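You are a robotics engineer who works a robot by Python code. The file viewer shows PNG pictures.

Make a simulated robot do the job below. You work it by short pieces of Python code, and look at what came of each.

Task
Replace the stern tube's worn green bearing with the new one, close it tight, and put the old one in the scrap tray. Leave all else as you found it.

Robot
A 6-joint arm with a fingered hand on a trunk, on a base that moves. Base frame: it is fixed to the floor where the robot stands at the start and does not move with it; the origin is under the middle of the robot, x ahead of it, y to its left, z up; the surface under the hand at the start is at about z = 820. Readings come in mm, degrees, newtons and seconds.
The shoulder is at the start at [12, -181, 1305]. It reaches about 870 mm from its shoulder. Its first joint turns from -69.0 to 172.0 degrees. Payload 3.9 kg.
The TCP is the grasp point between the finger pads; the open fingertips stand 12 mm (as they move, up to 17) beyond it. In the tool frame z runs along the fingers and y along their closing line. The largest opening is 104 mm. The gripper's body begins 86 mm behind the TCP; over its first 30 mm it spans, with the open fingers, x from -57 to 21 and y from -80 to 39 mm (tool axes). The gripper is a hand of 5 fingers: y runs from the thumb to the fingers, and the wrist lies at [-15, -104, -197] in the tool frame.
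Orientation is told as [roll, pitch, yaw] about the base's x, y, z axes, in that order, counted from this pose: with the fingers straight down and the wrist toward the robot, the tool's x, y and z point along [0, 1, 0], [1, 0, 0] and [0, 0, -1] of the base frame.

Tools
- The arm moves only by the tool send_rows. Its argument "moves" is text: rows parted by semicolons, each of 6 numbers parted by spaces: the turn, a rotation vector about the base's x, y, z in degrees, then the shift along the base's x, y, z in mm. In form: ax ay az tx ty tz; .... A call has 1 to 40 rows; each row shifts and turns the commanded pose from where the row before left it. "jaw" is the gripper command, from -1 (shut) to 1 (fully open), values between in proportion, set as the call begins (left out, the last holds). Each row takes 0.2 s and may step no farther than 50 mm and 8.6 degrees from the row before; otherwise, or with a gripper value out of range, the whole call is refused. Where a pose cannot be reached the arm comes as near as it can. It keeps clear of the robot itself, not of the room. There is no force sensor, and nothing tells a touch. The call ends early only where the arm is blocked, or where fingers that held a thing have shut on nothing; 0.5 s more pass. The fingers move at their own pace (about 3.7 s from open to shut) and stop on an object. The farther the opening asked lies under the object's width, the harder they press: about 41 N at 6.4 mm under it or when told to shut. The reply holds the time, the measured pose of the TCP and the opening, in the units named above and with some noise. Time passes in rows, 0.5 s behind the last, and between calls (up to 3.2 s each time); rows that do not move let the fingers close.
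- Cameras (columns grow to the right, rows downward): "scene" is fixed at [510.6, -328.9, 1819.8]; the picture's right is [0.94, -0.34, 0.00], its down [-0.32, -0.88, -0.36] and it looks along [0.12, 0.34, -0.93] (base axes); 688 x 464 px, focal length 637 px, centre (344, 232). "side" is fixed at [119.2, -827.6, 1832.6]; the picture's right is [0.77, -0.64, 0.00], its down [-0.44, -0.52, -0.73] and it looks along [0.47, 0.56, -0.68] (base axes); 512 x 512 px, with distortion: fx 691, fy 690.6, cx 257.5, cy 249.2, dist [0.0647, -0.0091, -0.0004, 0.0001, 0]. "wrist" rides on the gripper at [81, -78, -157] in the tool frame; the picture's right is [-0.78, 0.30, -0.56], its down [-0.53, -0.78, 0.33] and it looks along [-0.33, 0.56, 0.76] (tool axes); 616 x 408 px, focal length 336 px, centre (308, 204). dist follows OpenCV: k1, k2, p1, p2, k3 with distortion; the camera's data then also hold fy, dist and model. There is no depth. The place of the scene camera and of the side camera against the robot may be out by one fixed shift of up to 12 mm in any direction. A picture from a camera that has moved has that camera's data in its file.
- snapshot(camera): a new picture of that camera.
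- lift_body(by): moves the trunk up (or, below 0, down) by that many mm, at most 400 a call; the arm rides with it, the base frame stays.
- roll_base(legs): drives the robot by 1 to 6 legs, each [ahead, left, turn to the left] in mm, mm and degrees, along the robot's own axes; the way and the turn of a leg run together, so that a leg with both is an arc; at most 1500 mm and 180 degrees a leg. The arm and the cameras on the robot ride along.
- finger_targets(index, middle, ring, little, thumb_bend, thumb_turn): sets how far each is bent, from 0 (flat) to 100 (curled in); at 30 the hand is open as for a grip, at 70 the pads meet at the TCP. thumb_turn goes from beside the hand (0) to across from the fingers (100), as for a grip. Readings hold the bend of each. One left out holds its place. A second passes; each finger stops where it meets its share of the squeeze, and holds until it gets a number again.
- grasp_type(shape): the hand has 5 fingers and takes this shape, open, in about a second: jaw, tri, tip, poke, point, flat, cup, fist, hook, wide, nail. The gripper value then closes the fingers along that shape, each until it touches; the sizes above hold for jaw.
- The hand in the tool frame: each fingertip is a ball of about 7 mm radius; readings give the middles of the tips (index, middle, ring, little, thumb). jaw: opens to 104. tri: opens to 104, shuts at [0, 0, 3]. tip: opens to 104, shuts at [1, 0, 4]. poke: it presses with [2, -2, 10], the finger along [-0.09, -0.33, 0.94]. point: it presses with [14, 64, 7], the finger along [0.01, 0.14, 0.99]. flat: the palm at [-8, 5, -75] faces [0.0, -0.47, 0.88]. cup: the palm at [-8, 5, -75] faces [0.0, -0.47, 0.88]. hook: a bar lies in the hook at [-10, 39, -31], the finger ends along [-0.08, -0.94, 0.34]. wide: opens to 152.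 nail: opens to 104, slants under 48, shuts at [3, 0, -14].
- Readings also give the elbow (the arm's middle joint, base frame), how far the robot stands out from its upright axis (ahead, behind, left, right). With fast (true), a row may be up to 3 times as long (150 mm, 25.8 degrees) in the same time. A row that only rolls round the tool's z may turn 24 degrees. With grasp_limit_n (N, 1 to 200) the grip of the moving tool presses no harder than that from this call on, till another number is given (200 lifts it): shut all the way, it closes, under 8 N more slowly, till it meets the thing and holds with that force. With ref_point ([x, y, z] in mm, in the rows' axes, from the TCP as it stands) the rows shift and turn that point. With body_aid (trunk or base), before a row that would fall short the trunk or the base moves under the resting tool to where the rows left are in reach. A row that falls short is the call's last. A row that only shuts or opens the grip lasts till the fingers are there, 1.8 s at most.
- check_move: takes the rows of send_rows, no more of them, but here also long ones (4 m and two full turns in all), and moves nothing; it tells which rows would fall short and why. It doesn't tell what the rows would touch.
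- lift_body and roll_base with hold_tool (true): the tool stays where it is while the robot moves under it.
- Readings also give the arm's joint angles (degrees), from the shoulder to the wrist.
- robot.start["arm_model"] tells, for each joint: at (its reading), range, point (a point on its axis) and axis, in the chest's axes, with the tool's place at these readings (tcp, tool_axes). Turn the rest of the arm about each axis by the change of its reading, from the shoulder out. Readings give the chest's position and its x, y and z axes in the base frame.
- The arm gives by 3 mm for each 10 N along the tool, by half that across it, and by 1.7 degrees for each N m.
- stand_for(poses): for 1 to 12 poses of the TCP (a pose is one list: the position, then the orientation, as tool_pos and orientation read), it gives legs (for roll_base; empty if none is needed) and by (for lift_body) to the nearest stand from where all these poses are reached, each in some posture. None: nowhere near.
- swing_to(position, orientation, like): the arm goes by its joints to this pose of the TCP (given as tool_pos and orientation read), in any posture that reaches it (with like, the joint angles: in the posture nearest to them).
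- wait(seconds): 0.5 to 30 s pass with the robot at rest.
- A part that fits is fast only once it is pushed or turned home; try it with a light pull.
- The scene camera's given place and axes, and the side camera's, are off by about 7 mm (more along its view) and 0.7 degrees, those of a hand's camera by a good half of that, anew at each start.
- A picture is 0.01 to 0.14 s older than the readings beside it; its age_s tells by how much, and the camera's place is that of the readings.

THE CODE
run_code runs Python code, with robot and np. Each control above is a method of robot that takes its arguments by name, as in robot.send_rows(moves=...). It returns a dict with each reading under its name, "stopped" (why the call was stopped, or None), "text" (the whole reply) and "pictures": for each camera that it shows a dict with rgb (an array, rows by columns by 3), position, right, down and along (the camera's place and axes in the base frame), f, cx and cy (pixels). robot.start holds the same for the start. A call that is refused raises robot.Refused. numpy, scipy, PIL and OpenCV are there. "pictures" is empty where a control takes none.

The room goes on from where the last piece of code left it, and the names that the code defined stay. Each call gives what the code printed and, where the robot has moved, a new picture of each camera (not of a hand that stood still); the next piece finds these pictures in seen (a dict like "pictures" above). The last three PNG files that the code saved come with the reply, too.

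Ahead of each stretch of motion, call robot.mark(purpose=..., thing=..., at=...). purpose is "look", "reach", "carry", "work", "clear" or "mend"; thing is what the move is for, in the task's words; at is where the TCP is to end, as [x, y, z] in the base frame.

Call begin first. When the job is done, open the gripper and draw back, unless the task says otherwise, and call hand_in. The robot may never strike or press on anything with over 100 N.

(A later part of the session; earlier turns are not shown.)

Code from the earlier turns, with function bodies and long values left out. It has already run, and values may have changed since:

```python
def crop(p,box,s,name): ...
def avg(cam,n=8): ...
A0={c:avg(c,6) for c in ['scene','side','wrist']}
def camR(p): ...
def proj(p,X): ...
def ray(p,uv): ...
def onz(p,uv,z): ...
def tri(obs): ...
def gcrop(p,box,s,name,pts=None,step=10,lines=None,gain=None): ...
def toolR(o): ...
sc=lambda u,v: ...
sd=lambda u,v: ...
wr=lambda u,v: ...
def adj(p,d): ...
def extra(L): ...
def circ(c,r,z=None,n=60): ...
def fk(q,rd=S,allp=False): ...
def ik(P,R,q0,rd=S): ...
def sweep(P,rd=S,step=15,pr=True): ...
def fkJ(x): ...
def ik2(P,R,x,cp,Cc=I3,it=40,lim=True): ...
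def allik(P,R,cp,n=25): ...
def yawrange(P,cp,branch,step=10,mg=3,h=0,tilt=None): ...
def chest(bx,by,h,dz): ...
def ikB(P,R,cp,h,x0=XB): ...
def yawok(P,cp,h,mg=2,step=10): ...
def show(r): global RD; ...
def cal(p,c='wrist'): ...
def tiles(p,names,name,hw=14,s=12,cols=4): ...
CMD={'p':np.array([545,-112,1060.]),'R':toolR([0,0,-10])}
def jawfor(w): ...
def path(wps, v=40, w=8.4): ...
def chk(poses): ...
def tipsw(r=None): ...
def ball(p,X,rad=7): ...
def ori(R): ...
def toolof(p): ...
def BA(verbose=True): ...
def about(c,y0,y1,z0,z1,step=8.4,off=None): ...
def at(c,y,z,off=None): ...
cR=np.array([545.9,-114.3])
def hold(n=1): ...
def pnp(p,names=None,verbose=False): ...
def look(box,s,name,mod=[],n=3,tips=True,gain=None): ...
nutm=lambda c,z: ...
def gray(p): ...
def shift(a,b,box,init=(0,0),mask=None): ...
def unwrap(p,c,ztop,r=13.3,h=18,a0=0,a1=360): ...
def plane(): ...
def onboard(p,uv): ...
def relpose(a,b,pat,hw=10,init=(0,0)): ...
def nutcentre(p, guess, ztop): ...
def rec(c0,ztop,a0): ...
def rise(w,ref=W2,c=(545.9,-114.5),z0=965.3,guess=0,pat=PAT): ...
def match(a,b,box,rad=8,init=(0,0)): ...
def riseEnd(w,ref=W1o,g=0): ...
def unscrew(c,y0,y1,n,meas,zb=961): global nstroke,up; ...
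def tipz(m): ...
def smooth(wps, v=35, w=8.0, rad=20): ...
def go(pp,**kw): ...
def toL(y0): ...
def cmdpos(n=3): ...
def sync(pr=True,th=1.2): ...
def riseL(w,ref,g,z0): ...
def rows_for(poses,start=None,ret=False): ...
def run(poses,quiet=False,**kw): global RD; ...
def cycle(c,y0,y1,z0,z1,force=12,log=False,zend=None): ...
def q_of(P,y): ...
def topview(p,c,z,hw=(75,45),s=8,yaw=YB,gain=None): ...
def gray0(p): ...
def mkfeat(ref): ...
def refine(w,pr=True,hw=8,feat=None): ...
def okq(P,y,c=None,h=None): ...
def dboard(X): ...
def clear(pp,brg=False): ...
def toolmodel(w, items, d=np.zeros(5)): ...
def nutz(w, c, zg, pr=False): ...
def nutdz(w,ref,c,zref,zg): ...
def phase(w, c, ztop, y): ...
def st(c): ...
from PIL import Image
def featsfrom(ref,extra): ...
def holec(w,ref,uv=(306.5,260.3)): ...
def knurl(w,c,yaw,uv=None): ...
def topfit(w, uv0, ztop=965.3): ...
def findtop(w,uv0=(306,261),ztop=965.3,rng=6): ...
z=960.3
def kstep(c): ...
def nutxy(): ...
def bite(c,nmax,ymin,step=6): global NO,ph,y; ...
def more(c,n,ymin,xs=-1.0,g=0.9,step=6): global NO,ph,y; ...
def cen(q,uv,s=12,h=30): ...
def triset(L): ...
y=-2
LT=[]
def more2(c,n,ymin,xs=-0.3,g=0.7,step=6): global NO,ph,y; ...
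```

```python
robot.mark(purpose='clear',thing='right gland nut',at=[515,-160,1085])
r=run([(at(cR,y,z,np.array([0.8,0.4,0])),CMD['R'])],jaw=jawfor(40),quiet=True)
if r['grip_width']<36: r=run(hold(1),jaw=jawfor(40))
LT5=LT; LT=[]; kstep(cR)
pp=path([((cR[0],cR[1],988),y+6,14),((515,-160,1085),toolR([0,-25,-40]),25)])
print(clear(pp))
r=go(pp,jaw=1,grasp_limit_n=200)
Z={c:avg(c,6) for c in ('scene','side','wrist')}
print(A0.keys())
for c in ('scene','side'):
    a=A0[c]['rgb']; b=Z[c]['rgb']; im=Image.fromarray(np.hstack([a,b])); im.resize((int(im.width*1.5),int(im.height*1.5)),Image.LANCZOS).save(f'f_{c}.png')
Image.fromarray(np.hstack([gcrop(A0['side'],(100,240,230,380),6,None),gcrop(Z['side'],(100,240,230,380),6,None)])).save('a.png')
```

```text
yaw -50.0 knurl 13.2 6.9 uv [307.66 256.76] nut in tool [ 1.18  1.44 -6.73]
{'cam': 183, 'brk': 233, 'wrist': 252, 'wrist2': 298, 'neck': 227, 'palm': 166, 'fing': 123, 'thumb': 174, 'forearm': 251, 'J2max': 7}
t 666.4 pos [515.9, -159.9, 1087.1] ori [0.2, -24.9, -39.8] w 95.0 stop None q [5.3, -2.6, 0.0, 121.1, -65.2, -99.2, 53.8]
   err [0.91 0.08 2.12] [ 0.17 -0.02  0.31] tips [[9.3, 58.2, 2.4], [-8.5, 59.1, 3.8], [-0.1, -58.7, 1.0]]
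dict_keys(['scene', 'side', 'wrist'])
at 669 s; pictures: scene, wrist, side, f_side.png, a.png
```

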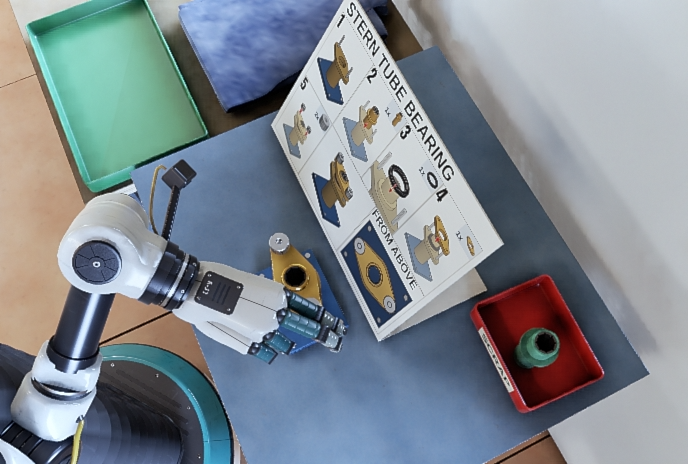

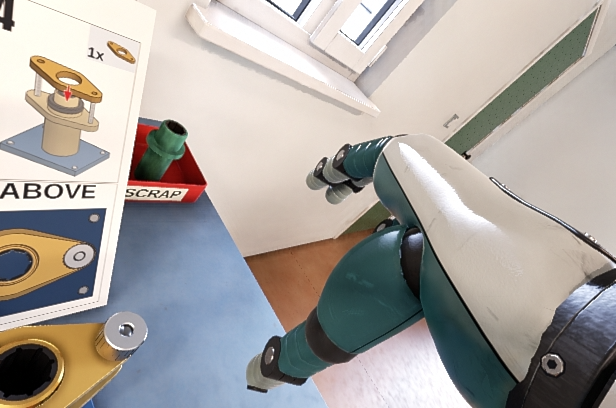

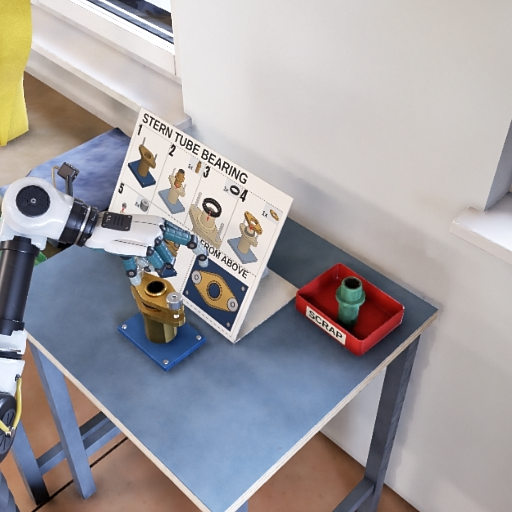

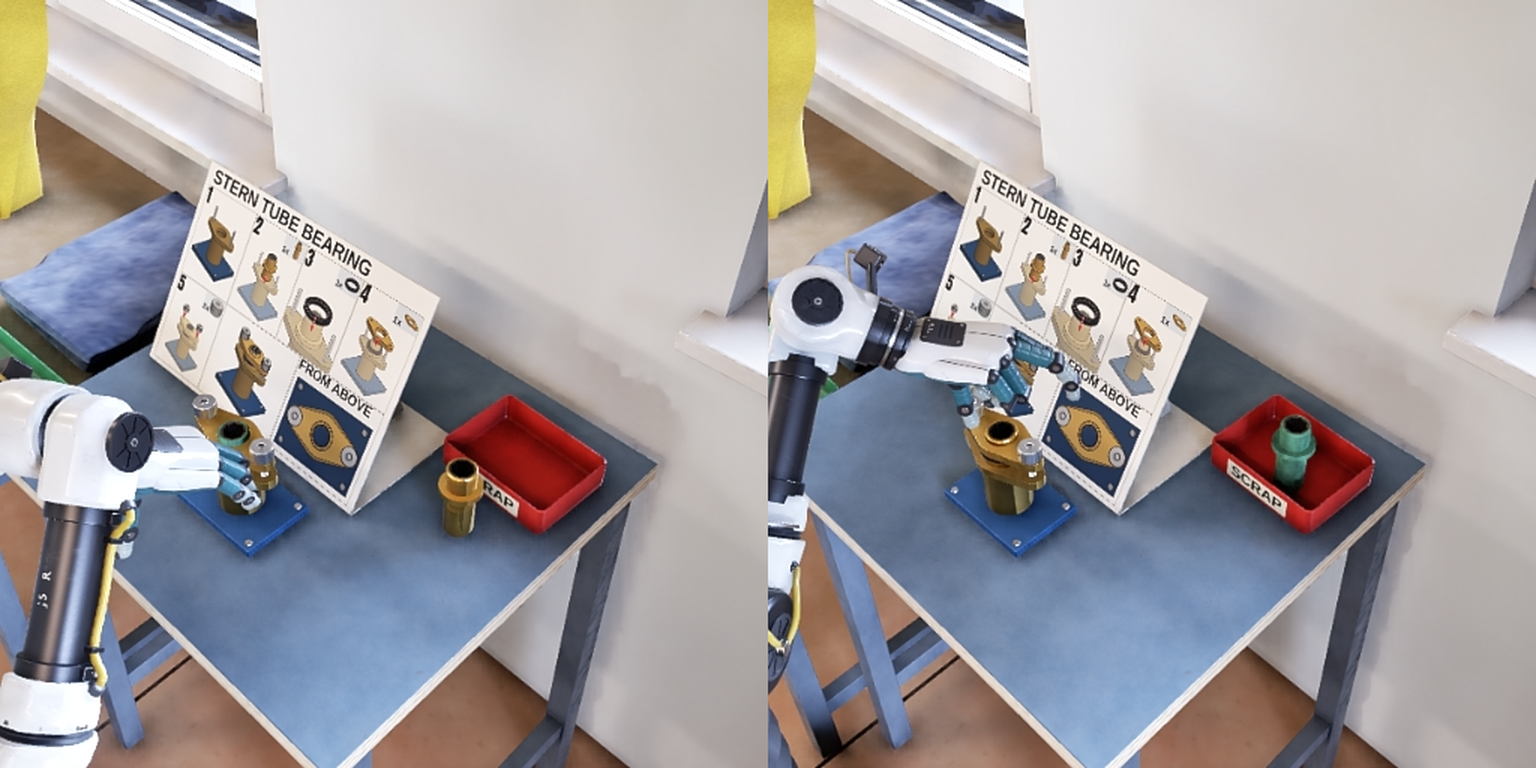

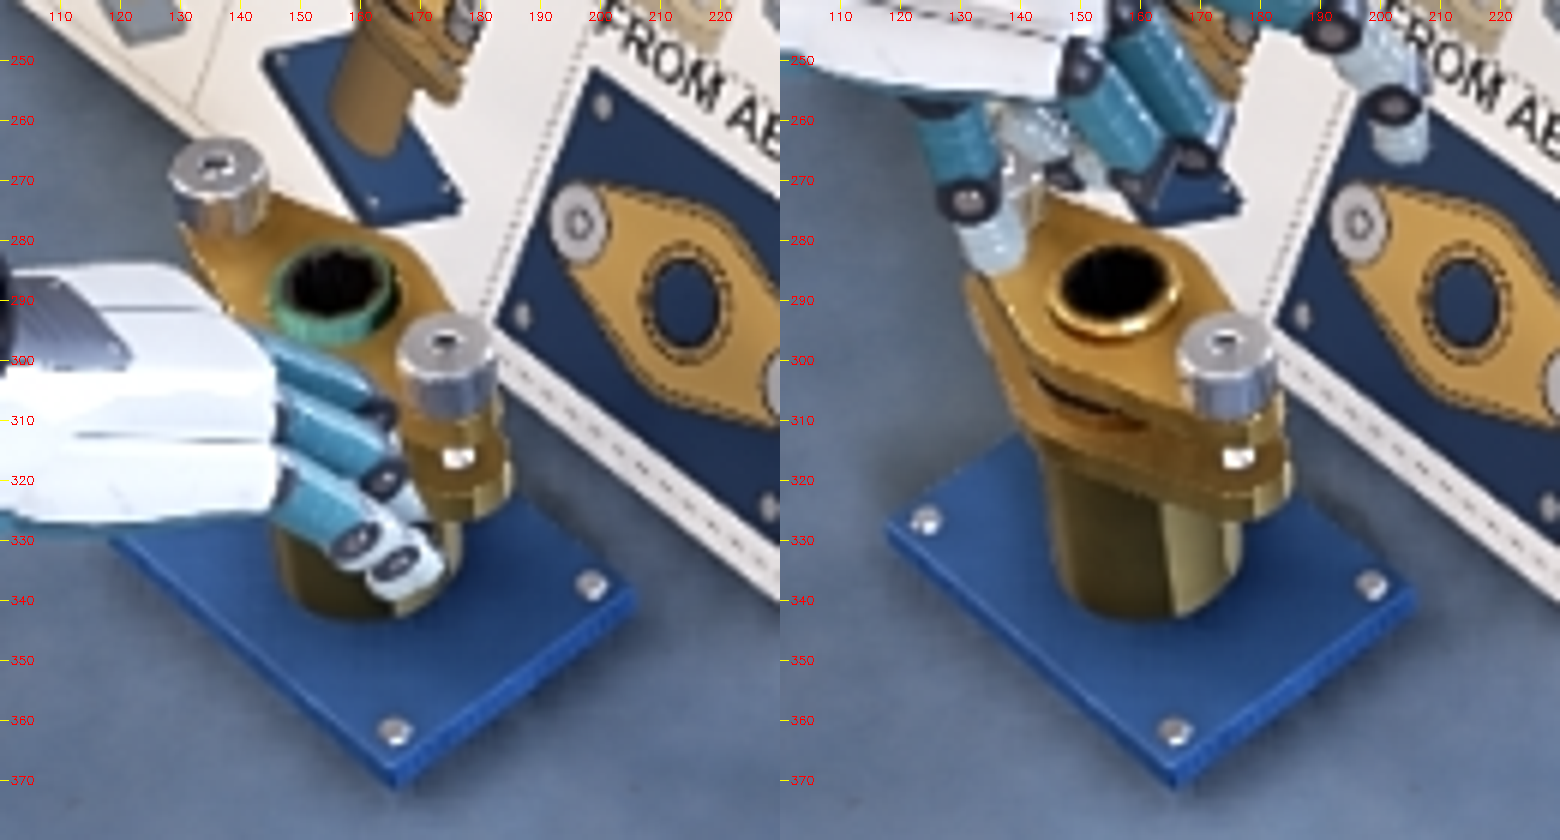

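```python
a,b=A0['scene'],Z['scene']
for nm,box in (('green tray',(30,10,130,70)),('cloth',(180,20,280,110)),('board',(350,110,440,230)),('scrap tray',(472,300,512,400)),('left nut',(268,232,292,254))):
    print(nm,match(a,b,box))
print('right nut',match(A0['side'],Z['side'],(166,291,184,311)))
Image.fromarray(np.hstack([a['rgb'],b['rgb']])).save('a.png')
```

```text
green tray (array([-0.13, -0.64], dtype=float32), 0.976)
cloth (array([-0.11, -0.03], dtype=float32), 0.998)
board (array([0.01, 0.02], dtype=float32), 0.992)
scrap tray (array([-0.12, -0.05], dtype=float32), 0.86)
left nut (array([ 0.11, -0.12], dtype=float32), 0.981)
right nut (array([0.08, 0.  ], dtype=float32), 0.939)
at 669 s; pictures: a.png
```

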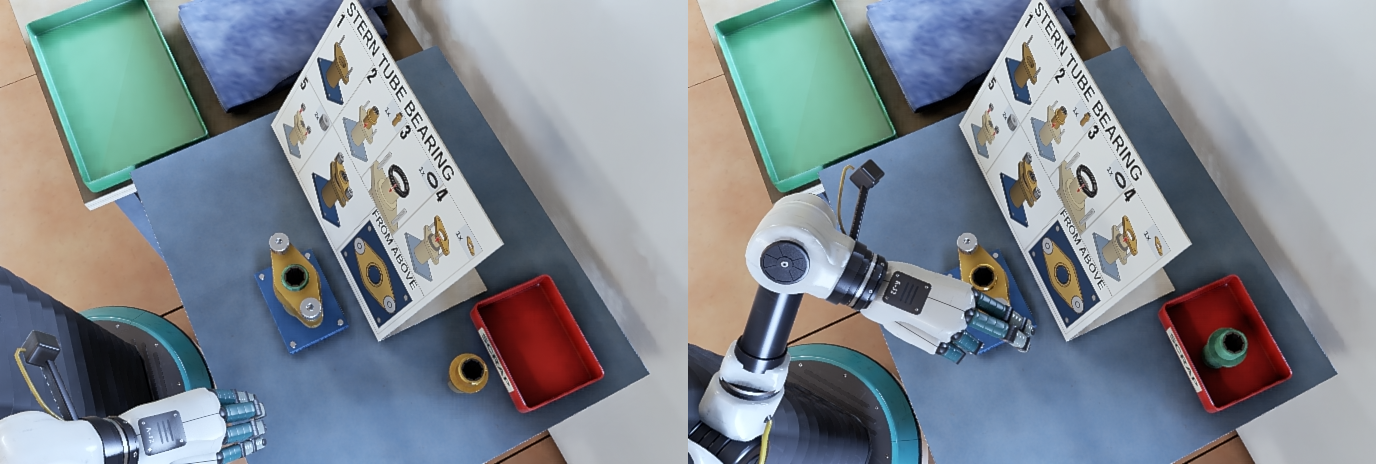

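Request:
hand_in()

```text
Handed in.
```

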